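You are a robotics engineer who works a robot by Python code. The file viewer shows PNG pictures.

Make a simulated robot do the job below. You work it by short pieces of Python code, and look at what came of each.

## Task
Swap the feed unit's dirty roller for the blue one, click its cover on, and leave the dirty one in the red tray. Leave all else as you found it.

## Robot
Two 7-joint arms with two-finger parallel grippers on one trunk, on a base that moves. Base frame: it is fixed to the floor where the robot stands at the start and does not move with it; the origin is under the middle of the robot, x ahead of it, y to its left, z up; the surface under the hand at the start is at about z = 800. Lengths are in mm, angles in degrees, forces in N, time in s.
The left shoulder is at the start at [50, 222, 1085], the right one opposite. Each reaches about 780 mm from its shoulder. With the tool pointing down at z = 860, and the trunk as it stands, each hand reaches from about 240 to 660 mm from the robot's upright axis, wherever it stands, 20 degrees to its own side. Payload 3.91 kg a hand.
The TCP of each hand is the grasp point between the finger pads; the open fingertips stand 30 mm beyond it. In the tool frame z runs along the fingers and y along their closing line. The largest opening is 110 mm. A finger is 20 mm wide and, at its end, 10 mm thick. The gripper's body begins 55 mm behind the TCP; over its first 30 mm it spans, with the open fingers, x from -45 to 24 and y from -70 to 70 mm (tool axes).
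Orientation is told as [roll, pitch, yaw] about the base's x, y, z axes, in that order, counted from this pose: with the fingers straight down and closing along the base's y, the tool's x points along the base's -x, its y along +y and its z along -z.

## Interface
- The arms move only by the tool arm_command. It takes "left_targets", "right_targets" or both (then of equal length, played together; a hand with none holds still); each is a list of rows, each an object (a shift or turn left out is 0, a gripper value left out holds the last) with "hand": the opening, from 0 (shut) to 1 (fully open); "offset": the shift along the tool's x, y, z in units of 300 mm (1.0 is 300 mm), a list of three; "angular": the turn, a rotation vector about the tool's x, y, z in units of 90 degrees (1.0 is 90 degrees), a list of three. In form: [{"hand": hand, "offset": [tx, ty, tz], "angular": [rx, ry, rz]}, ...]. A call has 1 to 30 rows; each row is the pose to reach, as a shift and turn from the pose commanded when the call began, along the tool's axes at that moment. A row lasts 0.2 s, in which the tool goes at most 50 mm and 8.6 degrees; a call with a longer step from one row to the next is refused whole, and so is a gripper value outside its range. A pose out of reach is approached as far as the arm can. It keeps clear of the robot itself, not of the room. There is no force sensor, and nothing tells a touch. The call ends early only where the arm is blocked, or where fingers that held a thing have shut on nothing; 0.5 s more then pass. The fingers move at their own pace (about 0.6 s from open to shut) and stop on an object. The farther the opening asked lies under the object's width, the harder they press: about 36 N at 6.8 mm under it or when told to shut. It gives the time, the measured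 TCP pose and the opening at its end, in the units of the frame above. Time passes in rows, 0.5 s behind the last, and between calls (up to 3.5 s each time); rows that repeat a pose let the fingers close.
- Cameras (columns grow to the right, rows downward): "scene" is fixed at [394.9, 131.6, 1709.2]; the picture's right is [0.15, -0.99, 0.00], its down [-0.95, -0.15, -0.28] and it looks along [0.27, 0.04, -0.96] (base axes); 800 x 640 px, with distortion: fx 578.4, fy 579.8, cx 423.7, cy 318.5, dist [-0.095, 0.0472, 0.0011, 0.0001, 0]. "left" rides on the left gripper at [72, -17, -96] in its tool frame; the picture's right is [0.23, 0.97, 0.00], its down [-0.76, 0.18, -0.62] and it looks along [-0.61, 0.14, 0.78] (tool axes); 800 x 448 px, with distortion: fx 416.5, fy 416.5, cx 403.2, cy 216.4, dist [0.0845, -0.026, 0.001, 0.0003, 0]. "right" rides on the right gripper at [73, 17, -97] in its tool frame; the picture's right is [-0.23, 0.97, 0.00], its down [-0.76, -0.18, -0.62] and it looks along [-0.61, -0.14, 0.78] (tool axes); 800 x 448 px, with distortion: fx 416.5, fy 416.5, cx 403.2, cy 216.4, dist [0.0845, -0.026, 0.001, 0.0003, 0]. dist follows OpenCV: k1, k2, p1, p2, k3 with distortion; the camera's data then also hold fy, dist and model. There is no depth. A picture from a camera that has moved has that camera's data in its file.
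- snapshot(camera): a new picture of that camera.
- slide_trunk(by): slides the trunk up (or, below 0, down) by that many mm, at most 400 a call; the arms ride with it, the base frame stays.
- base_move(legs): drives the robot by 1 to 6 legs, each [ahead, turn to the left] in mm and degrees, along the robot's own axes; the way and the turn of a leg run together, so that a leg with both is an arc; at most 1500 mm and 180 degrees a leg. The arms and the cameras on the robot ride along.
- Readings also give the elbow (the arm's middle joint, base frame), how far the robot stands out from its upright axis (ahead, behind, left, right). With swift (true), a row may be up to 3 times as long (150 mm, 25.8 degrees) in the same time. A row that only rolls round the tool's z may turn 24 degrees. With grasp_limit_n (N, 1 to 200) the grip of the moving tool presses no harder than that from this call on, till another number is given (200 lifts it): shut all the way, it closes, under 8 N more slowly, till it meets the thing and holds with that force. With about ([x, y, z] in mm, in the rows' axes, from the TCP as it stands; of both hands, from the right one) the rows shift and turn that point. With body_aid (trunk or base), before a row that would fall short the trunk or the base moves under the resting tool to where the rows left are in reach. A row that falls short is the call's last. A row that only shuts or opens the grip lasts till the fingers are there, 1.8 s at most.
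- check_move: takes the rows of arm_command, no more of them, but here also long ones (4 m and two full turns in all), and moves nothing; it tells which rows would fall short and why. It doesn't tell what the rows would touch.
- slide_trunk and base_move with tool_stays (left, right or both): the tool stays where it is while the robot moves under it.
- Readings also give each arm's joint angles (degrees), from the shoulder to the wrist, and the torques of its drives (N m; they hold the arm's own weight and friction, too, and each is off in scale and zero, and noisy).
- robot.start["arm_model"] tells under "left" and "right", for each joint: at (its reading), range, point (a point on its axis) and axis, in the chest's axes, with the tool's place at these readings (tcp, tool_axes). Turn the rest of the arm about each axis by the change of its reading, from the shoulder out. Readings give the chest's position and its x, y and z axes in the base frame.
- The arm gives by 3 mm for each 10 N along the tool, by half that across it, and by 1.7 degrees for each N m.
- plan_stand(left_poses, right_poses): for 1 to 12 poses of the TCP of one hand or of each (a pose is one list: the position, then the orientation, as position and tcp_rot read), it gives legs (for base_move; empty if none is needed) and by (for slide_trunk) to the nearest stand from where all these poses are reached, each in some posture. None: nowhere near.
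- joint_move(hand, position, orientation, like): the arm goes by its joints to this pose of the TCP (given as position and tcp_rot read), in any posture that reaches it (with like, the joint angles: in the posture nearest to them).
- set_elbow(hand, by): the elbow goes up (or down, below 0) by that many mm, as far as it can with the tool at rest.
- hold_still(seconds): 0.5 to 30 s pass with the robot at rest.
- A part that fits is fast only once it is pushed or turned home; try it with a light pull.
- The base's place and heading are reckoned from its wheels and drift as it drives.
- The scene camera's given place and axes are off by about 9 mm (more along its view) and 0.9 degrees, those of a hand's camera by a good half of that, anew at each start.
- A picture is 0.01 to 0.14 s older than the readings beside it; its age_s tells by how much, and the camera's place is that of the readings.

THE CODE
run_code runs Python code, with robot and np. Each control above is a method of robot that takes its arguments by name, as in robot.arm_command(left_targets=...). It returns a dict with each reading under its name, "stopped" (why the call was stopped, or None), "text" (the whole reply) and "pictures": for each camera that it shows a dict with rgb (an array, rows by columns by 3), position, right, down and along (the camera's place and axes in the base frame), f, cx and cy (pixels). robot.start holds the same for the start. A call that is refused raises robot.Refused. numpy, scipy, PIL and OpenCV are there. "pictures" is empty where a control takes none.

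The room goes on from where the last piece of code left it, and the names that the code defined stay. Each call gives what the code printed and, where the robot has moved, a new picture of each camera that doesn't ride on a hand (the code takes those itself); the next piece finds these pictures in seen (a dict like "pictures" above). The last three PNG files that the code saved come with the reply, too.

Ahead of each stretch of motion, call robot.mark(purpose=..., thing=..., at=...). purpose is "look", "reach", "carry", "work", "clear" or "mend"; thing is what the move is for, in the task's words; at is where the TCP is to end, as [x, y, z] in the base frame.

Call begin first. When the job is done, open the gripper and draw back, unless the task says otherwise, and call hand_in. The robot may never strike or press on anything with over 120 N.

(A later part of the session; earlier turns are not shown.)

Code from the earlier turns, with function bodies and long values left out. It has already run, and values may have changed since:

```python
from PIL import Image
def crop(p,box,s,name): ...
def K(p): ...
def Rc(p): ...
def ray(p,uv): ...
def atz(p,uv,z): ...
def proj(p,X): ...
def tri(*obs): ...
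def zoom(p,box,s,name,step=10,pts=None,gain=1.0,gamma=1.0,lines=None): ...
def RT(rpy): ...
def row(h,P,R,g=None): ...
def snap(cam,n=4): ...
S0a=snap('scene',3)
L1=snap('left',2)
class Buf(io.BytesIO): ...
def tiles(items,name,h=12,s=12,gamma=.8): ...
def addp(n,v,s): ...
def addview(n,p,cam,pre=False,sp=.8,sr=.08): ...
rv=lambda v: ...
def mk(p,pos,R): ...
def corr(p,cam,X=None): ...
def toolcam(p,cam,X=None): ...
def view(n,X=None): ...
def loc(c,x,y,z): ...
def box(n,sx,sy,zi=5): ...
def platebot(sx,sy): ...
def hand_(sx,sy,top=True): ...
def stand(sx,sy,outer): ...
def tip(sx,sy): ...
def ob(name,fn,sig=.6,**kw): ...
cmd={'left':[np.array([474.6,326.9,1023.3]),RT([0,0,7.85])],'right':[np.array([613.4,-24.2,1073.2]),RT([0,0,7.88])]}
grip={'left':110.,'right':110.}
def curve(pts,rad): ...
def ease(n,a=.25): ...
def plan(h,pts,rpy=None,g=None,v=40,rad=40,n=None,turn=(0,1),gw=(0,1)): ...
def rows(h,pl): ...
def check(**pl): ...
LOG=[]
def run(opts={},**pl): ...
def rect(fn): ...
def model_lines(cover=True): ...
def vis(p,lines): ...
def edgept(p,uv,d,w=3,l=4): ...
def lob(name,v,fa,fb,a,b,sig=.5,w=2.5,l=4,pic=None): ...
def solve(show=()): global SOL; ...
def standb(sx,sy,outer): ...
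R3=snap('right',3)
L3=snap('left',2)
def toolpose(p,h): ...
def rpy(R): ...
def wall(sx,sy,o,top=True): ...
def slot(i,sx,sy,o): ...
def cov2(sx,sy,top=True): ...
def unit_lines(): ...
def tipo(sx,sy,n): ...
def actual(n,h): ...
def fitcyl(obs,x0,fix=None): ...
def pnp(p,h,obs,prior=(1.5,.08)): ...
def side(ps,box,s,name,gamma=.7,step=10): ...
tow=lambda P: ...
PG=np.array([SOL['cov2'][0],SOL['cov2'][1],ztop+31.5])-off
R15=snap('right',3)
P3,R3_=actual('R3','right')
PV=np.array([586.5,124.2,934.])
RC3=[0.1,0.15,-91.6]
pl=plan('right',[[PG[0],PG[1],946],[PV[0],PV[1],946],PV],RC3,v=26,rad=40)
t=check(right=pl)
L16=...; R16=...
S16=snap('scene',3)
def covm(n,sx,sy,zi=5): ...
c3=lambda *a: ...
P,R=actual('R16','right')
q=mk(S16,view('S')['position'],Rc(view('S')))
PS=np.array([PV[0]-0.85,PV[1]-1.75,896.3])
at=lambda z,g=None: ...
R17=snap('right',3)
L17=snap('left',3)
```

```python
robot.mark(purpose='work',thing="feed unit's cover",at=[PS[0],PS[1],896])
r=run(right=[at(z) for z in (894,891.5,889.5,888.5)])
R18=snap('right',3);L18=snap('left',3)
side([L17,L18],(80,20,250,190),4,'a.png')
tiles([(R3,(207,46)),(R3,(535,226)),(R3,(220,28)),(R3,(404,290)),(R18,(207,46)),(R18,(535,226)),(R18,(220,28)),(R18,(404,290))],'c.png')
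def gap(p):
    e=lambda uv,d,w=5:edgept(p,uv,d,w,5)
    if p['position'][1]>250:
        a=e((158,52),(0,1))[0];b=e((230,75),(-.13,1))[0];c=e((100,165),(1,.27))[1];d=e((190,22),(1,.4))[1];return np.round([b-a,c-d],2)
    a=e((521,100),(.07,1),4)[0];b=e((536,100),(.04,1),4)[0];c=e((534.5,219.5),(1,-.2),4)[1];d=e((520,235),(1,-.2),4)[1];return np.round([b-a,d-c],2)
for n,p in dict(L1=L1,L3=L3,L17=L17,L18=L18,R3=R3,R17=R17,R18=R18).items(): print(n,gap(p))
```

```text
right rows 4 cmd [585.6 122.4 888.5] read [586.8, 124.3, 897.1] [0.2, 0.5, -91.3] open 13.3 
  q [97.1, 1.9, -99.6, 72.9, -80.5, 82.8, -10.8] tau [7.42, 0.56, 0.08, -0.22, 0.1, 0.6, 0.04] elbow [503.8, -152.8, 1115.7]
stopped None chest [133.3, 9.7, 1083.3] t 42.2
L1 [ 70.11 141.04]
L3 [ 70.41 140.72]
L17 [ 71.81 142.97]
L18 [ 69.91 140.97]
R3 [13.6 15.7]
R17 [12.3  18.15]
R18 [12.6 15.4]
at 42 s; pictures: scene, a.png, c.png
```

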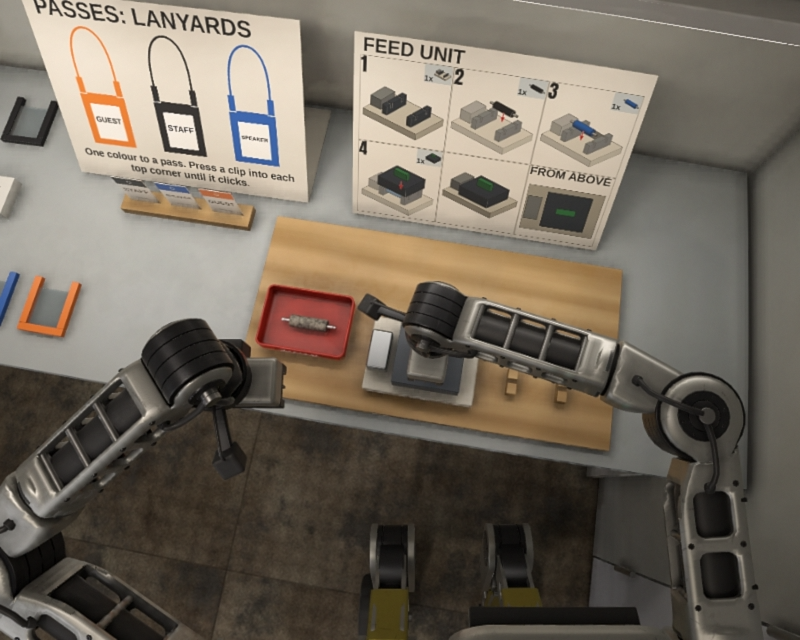

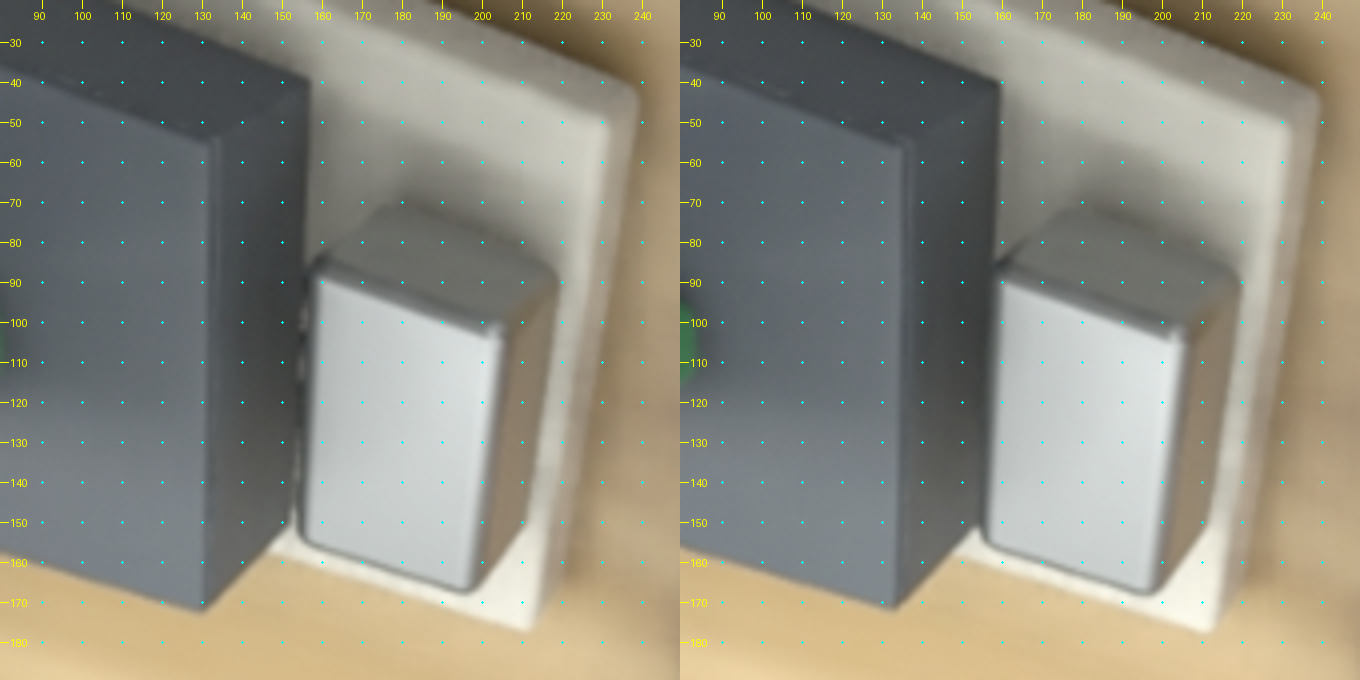

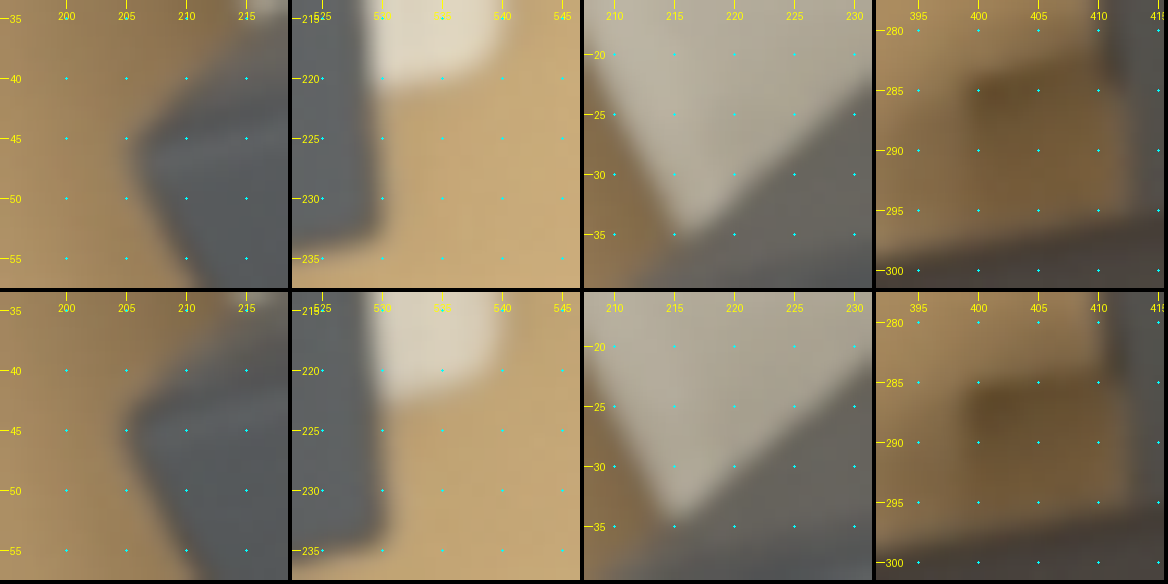

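```python
robot.mark(purpose='work',thing="feed unit's cover",at=[PS[0],PS[1],897])
r=run(right=[at(z) for z in (893,896.5,898.3)])
R19=snap('right',3);L19=snap('left',3)
for n,p in dict(L3=L3,L17=L17,L18=L18,L19=L19,R3=R3,R17=R17,R18=R18,R19=R19).items(): print(n,gap(p))
side([L18,L19],(80,20,250,190),4,'a.png')
```

```text
right rows 3 cmd [585.6 122.4 898.3] read [586.8, 124.3, 897.2] [0.2, 0.6, -91.3] open 13.3 
  q [97.3, 2.1, -99.5, 73.3, -80.4, 82.8, -10.5] tau [13.24, 2.47, 6.38, -0.48, 0.35, 1.07, 0.09] elbow [505.8, -153.8, 1116.8]
stopped None chest [133.5, 10.0, 1082.6] t 43.1
L3 [ 70.41 140.72]
L17 [ 71.81 142.97]
L18 [ 69.91 140.97]
L19 [ 69.72 141.23]
R3 [13.6 15.7]
R17 [12.3  18.15]
R18 [12.6 15.4]
R19 [12.6 15.4]
at 43 s; pictures: scene, a.png
```

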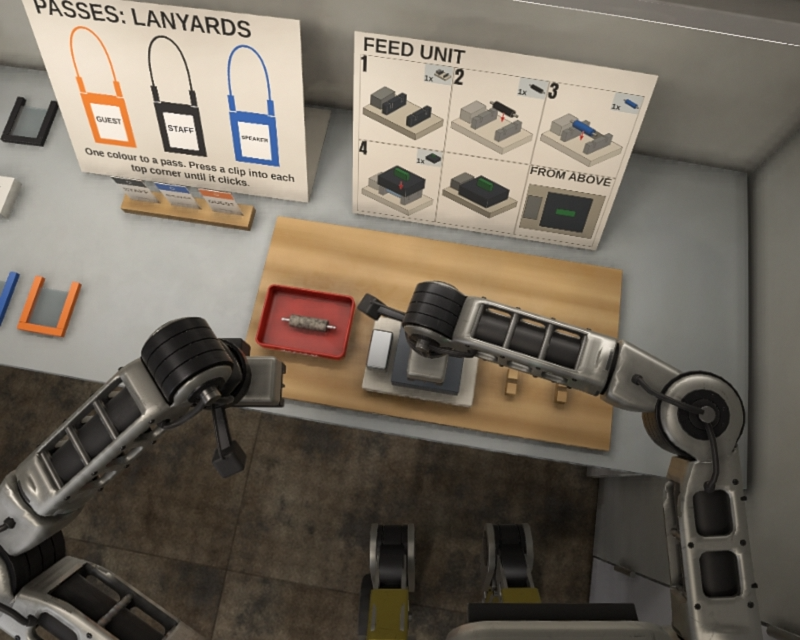

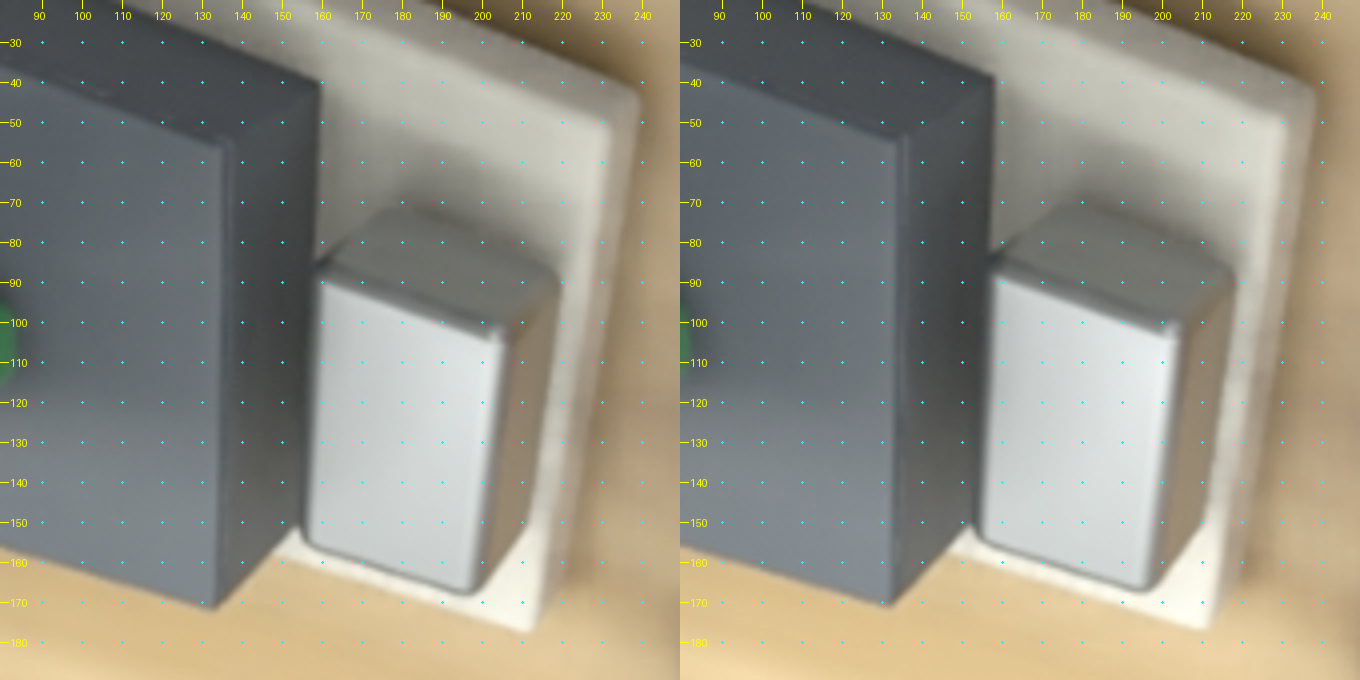

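```python
AM=robot.start['arm_model']['right']
def jac(q):
    pts=[np.array(p,float) for p in AM['point']]+[np.array(AM['tcp'],float)];ax=[np.array(a,float) for a in AM['axis']]
    for i in range(7):
        R=rv(ax[i]/np.linalg.norm(ax[i])*(q[i]-AM['at'][i]))
        for j in range(i+1,8): pts[j]=pts[i]+R@(pts[j]-pts[i])
        for j in range(i+1,7): ax[j]=R@ax[j]
    return np.array([np.r_[np.cross(ax[i],pts[7]-pts[i])/1000,ax[i]] for i in range(7)])
base=np.mean([[11.63,0.36,6.81,-0.24,0.41,0.15,0.05],[12.83,1.17,6.82,-1.41,0.01,0.21,0.06],[11.7,1.38,6.72,-0.72,0.09,0.16,0.01]],0)
sg=np.array([.6,.5,.35,.35,.12,.1,.06])
for rr in LOG[-3:]:
    J=jac(rr['right_joint angles']);d=np.array(rr['right_joint torques'])-base
    A=np.vstack([J/sg[:,None],np.diag([0,0,0,2,2,2])]);w=np.linalg.lstsq(A,np.r_[d/sg,np.zeros(6)],rcond=None)[0]
    print(w.round(1),np.sqrt(np.diag(np.linalg.inv(A.T@A))).round(1))
```

```text
[-0.5 -0.7 -3.1 -0.3  0.1 -0. ] [1.4 1.5 1.  0.3 0.3 0.1]
[  0.4  -1.4 -17.2  -0.2   0.   -0. ] [1.5 1.5 1.  0.3 0.3 0.1]
[-3.  -5.3  2.8  0.2 -0.1 -0. ] [1.4 1.5 1.  0.3 0.3 0.1]
at 43 s; pictures: none, as the robot has not moved
```

```python
PS=PS+[0.6,1.0,0]
r=run(right=[at(899.7)])
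R20=snap('right',3);L20=snap('left',3)
for n,p in dict(L3=L3,L17=L17,L19=L19,L20=L20,R17=R17,R19=R19,R20=R20).items(): print(n,gap(p))
J=jac(r['right_joint angles']);d=np.array(r['right_joint torques'])-base
A=np.vstack([J/sg[:,None],np.diag([0,0,0,2,2,2])]);print(np.linalg.lstsq(A,np.r_[d/sg,np.zeros(6)],rcond=None)[0].round(1))
```

```text
right rows 1 cmd [586.2 123.4 899.7] read [586.8, 124.3, 897.2] [0.2, 0.5, -91.3] open 13.3 
  q [97.2, 2.0, -99.5, 73.2, -80.4, 82.8, -10.6] tau [13.74, 1.68, 7.69, -0.84, 0.09, 0.77, 0.02] elbow [506.0, -153.6, 1115.4]
stopped None chest [133.5, 9.7, 1082.7] t 43.5
L3 [ 70.41 140.72]
L17 [ 71.81 142.97]
L19 [ 69.72 141.23]
L20 [ 69.71 141.12]
R17 [12.3  18.15]
R19 [12.6 15.4]
R20 [12.6 15.4]
[-1.3 -2.5  5.  -0.1 -0.1  0. ]
at 44 s; pictures: scene
```

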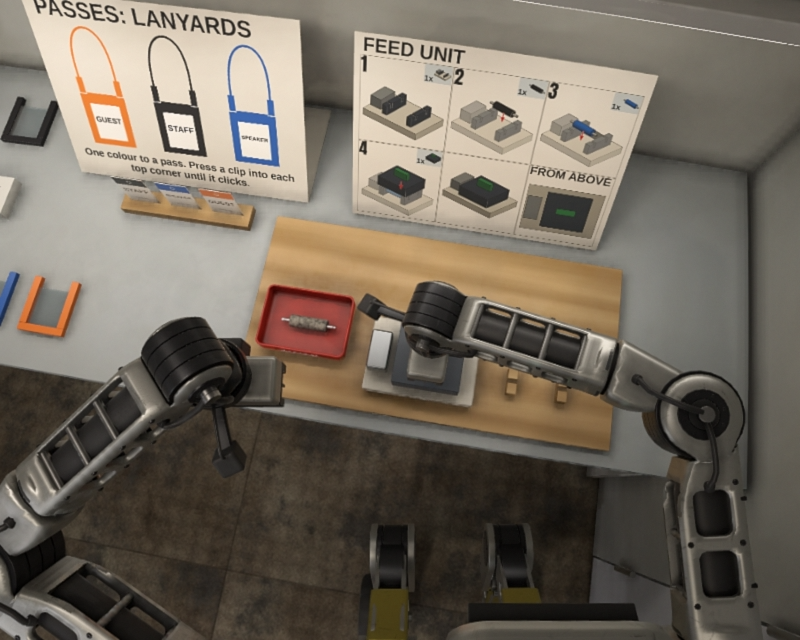

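```python
END=np.array([615,-15,1030.])
p1=[at(897.5,45.)]
sv=cmd['right'];cmd['right']=[p1[-1][0],p1[-1][1]];grip['right']=45.
p2=plan('right',[[PS[0],PS[1],975],END],g=110,v=42,rad=45,gw=(.1,.8));cmd['right']=sv
pl=p1+p2;t=check(right=pl);print(t)
if t.startswith('every'):
    robot.mark(purpose='clear',thing="feed unit's cover",at=END.tolist())
    r=run(right=pl)
    L21=snap('left',3);S21=snap('scene',3)
    print(gap(L1),gap(L3),gap(L21))
    crop(L21,(0,0,800,448),2,'a.png');side([S0a,S21],(350,305,490,415),5,'b.png')
    d=np.abs(S21['rgb'].astype(float)-S0a['rgb']).max(2)
    Image.fromarray(np.clip(d*4,0,255).astype(np.uint8)).save('c.png')
```

```text
every row is in reach
right rows 8 cmd [ 615.  -15. 1030.] read [614.2, -17.1, 1029.3] [-0.1, 0.2, -91.3] open 108.1 
  q [109.9, 24.8, -93.0, 83.9, -72.4, 97.0, -21.0] tau [11.44, 0.29, 6.66, -1.39, 0.06, 0.23, 0.12] elbow [487.9, -272.9, 1178.7]
stopped None chest [134.2, 9.5, 1084.4] t 45.6
[ 70.11 141.04] [ 70.41 140.72] [ 69.81 141.04]
at 46 s; pictures: scene, a.png, b.png, c.png
```

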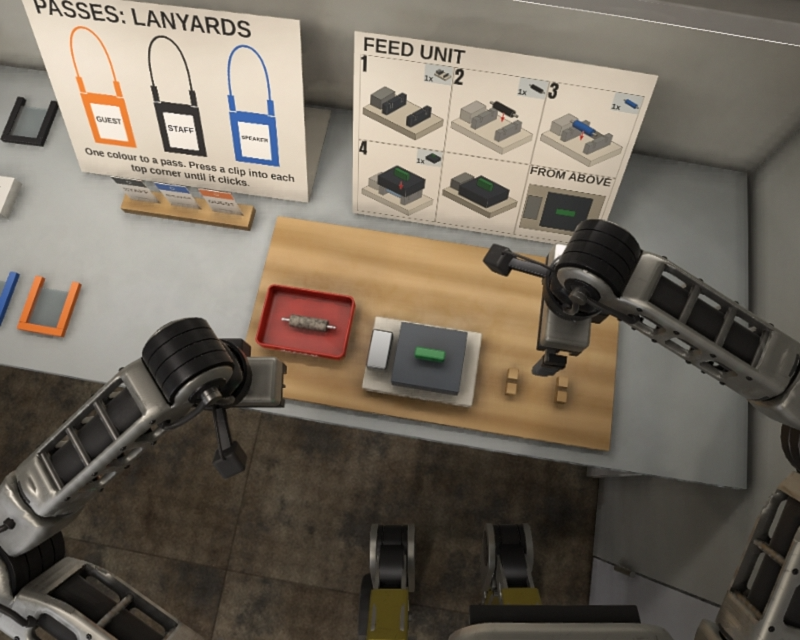

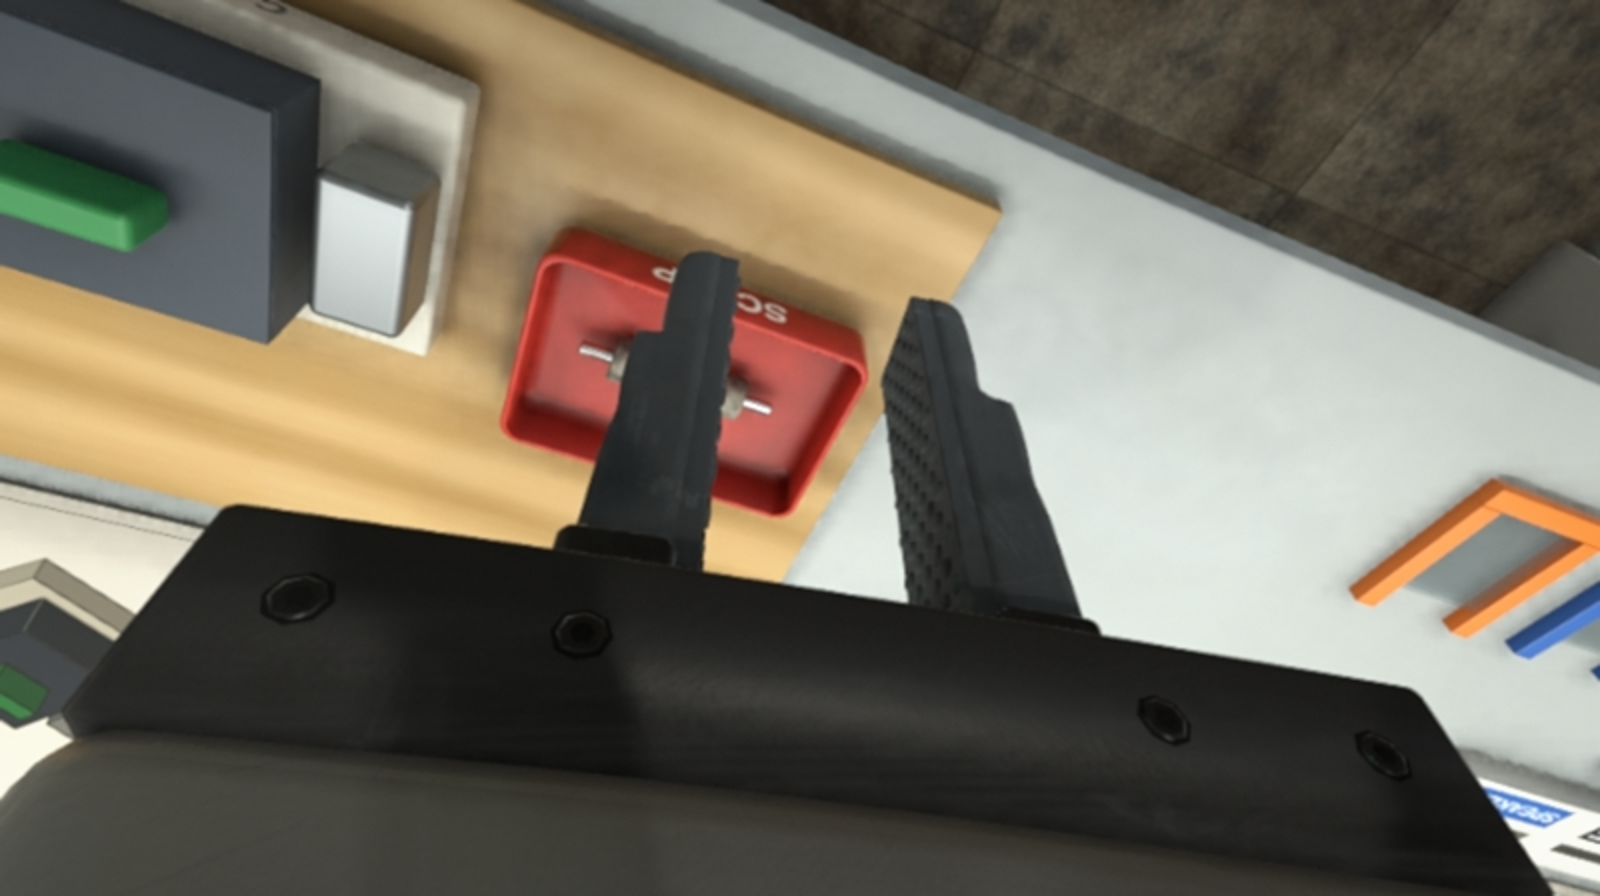

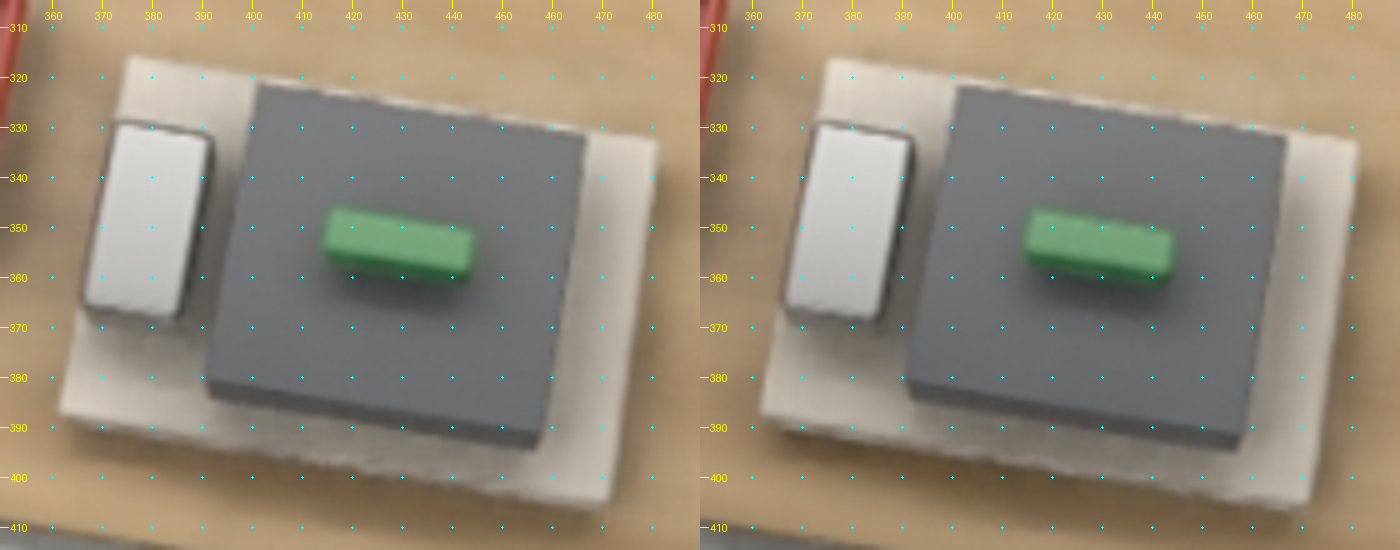

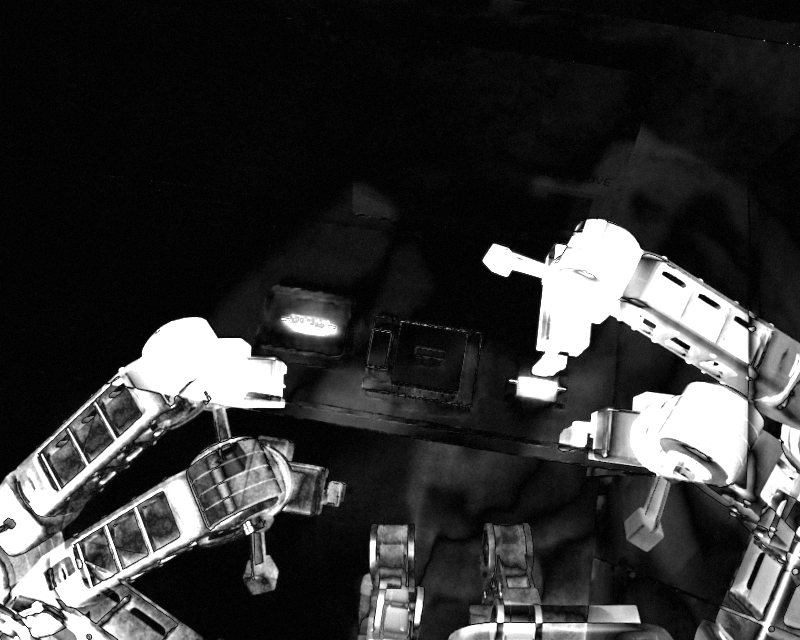

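Request:
hand_in()

```text
Handed in.
```

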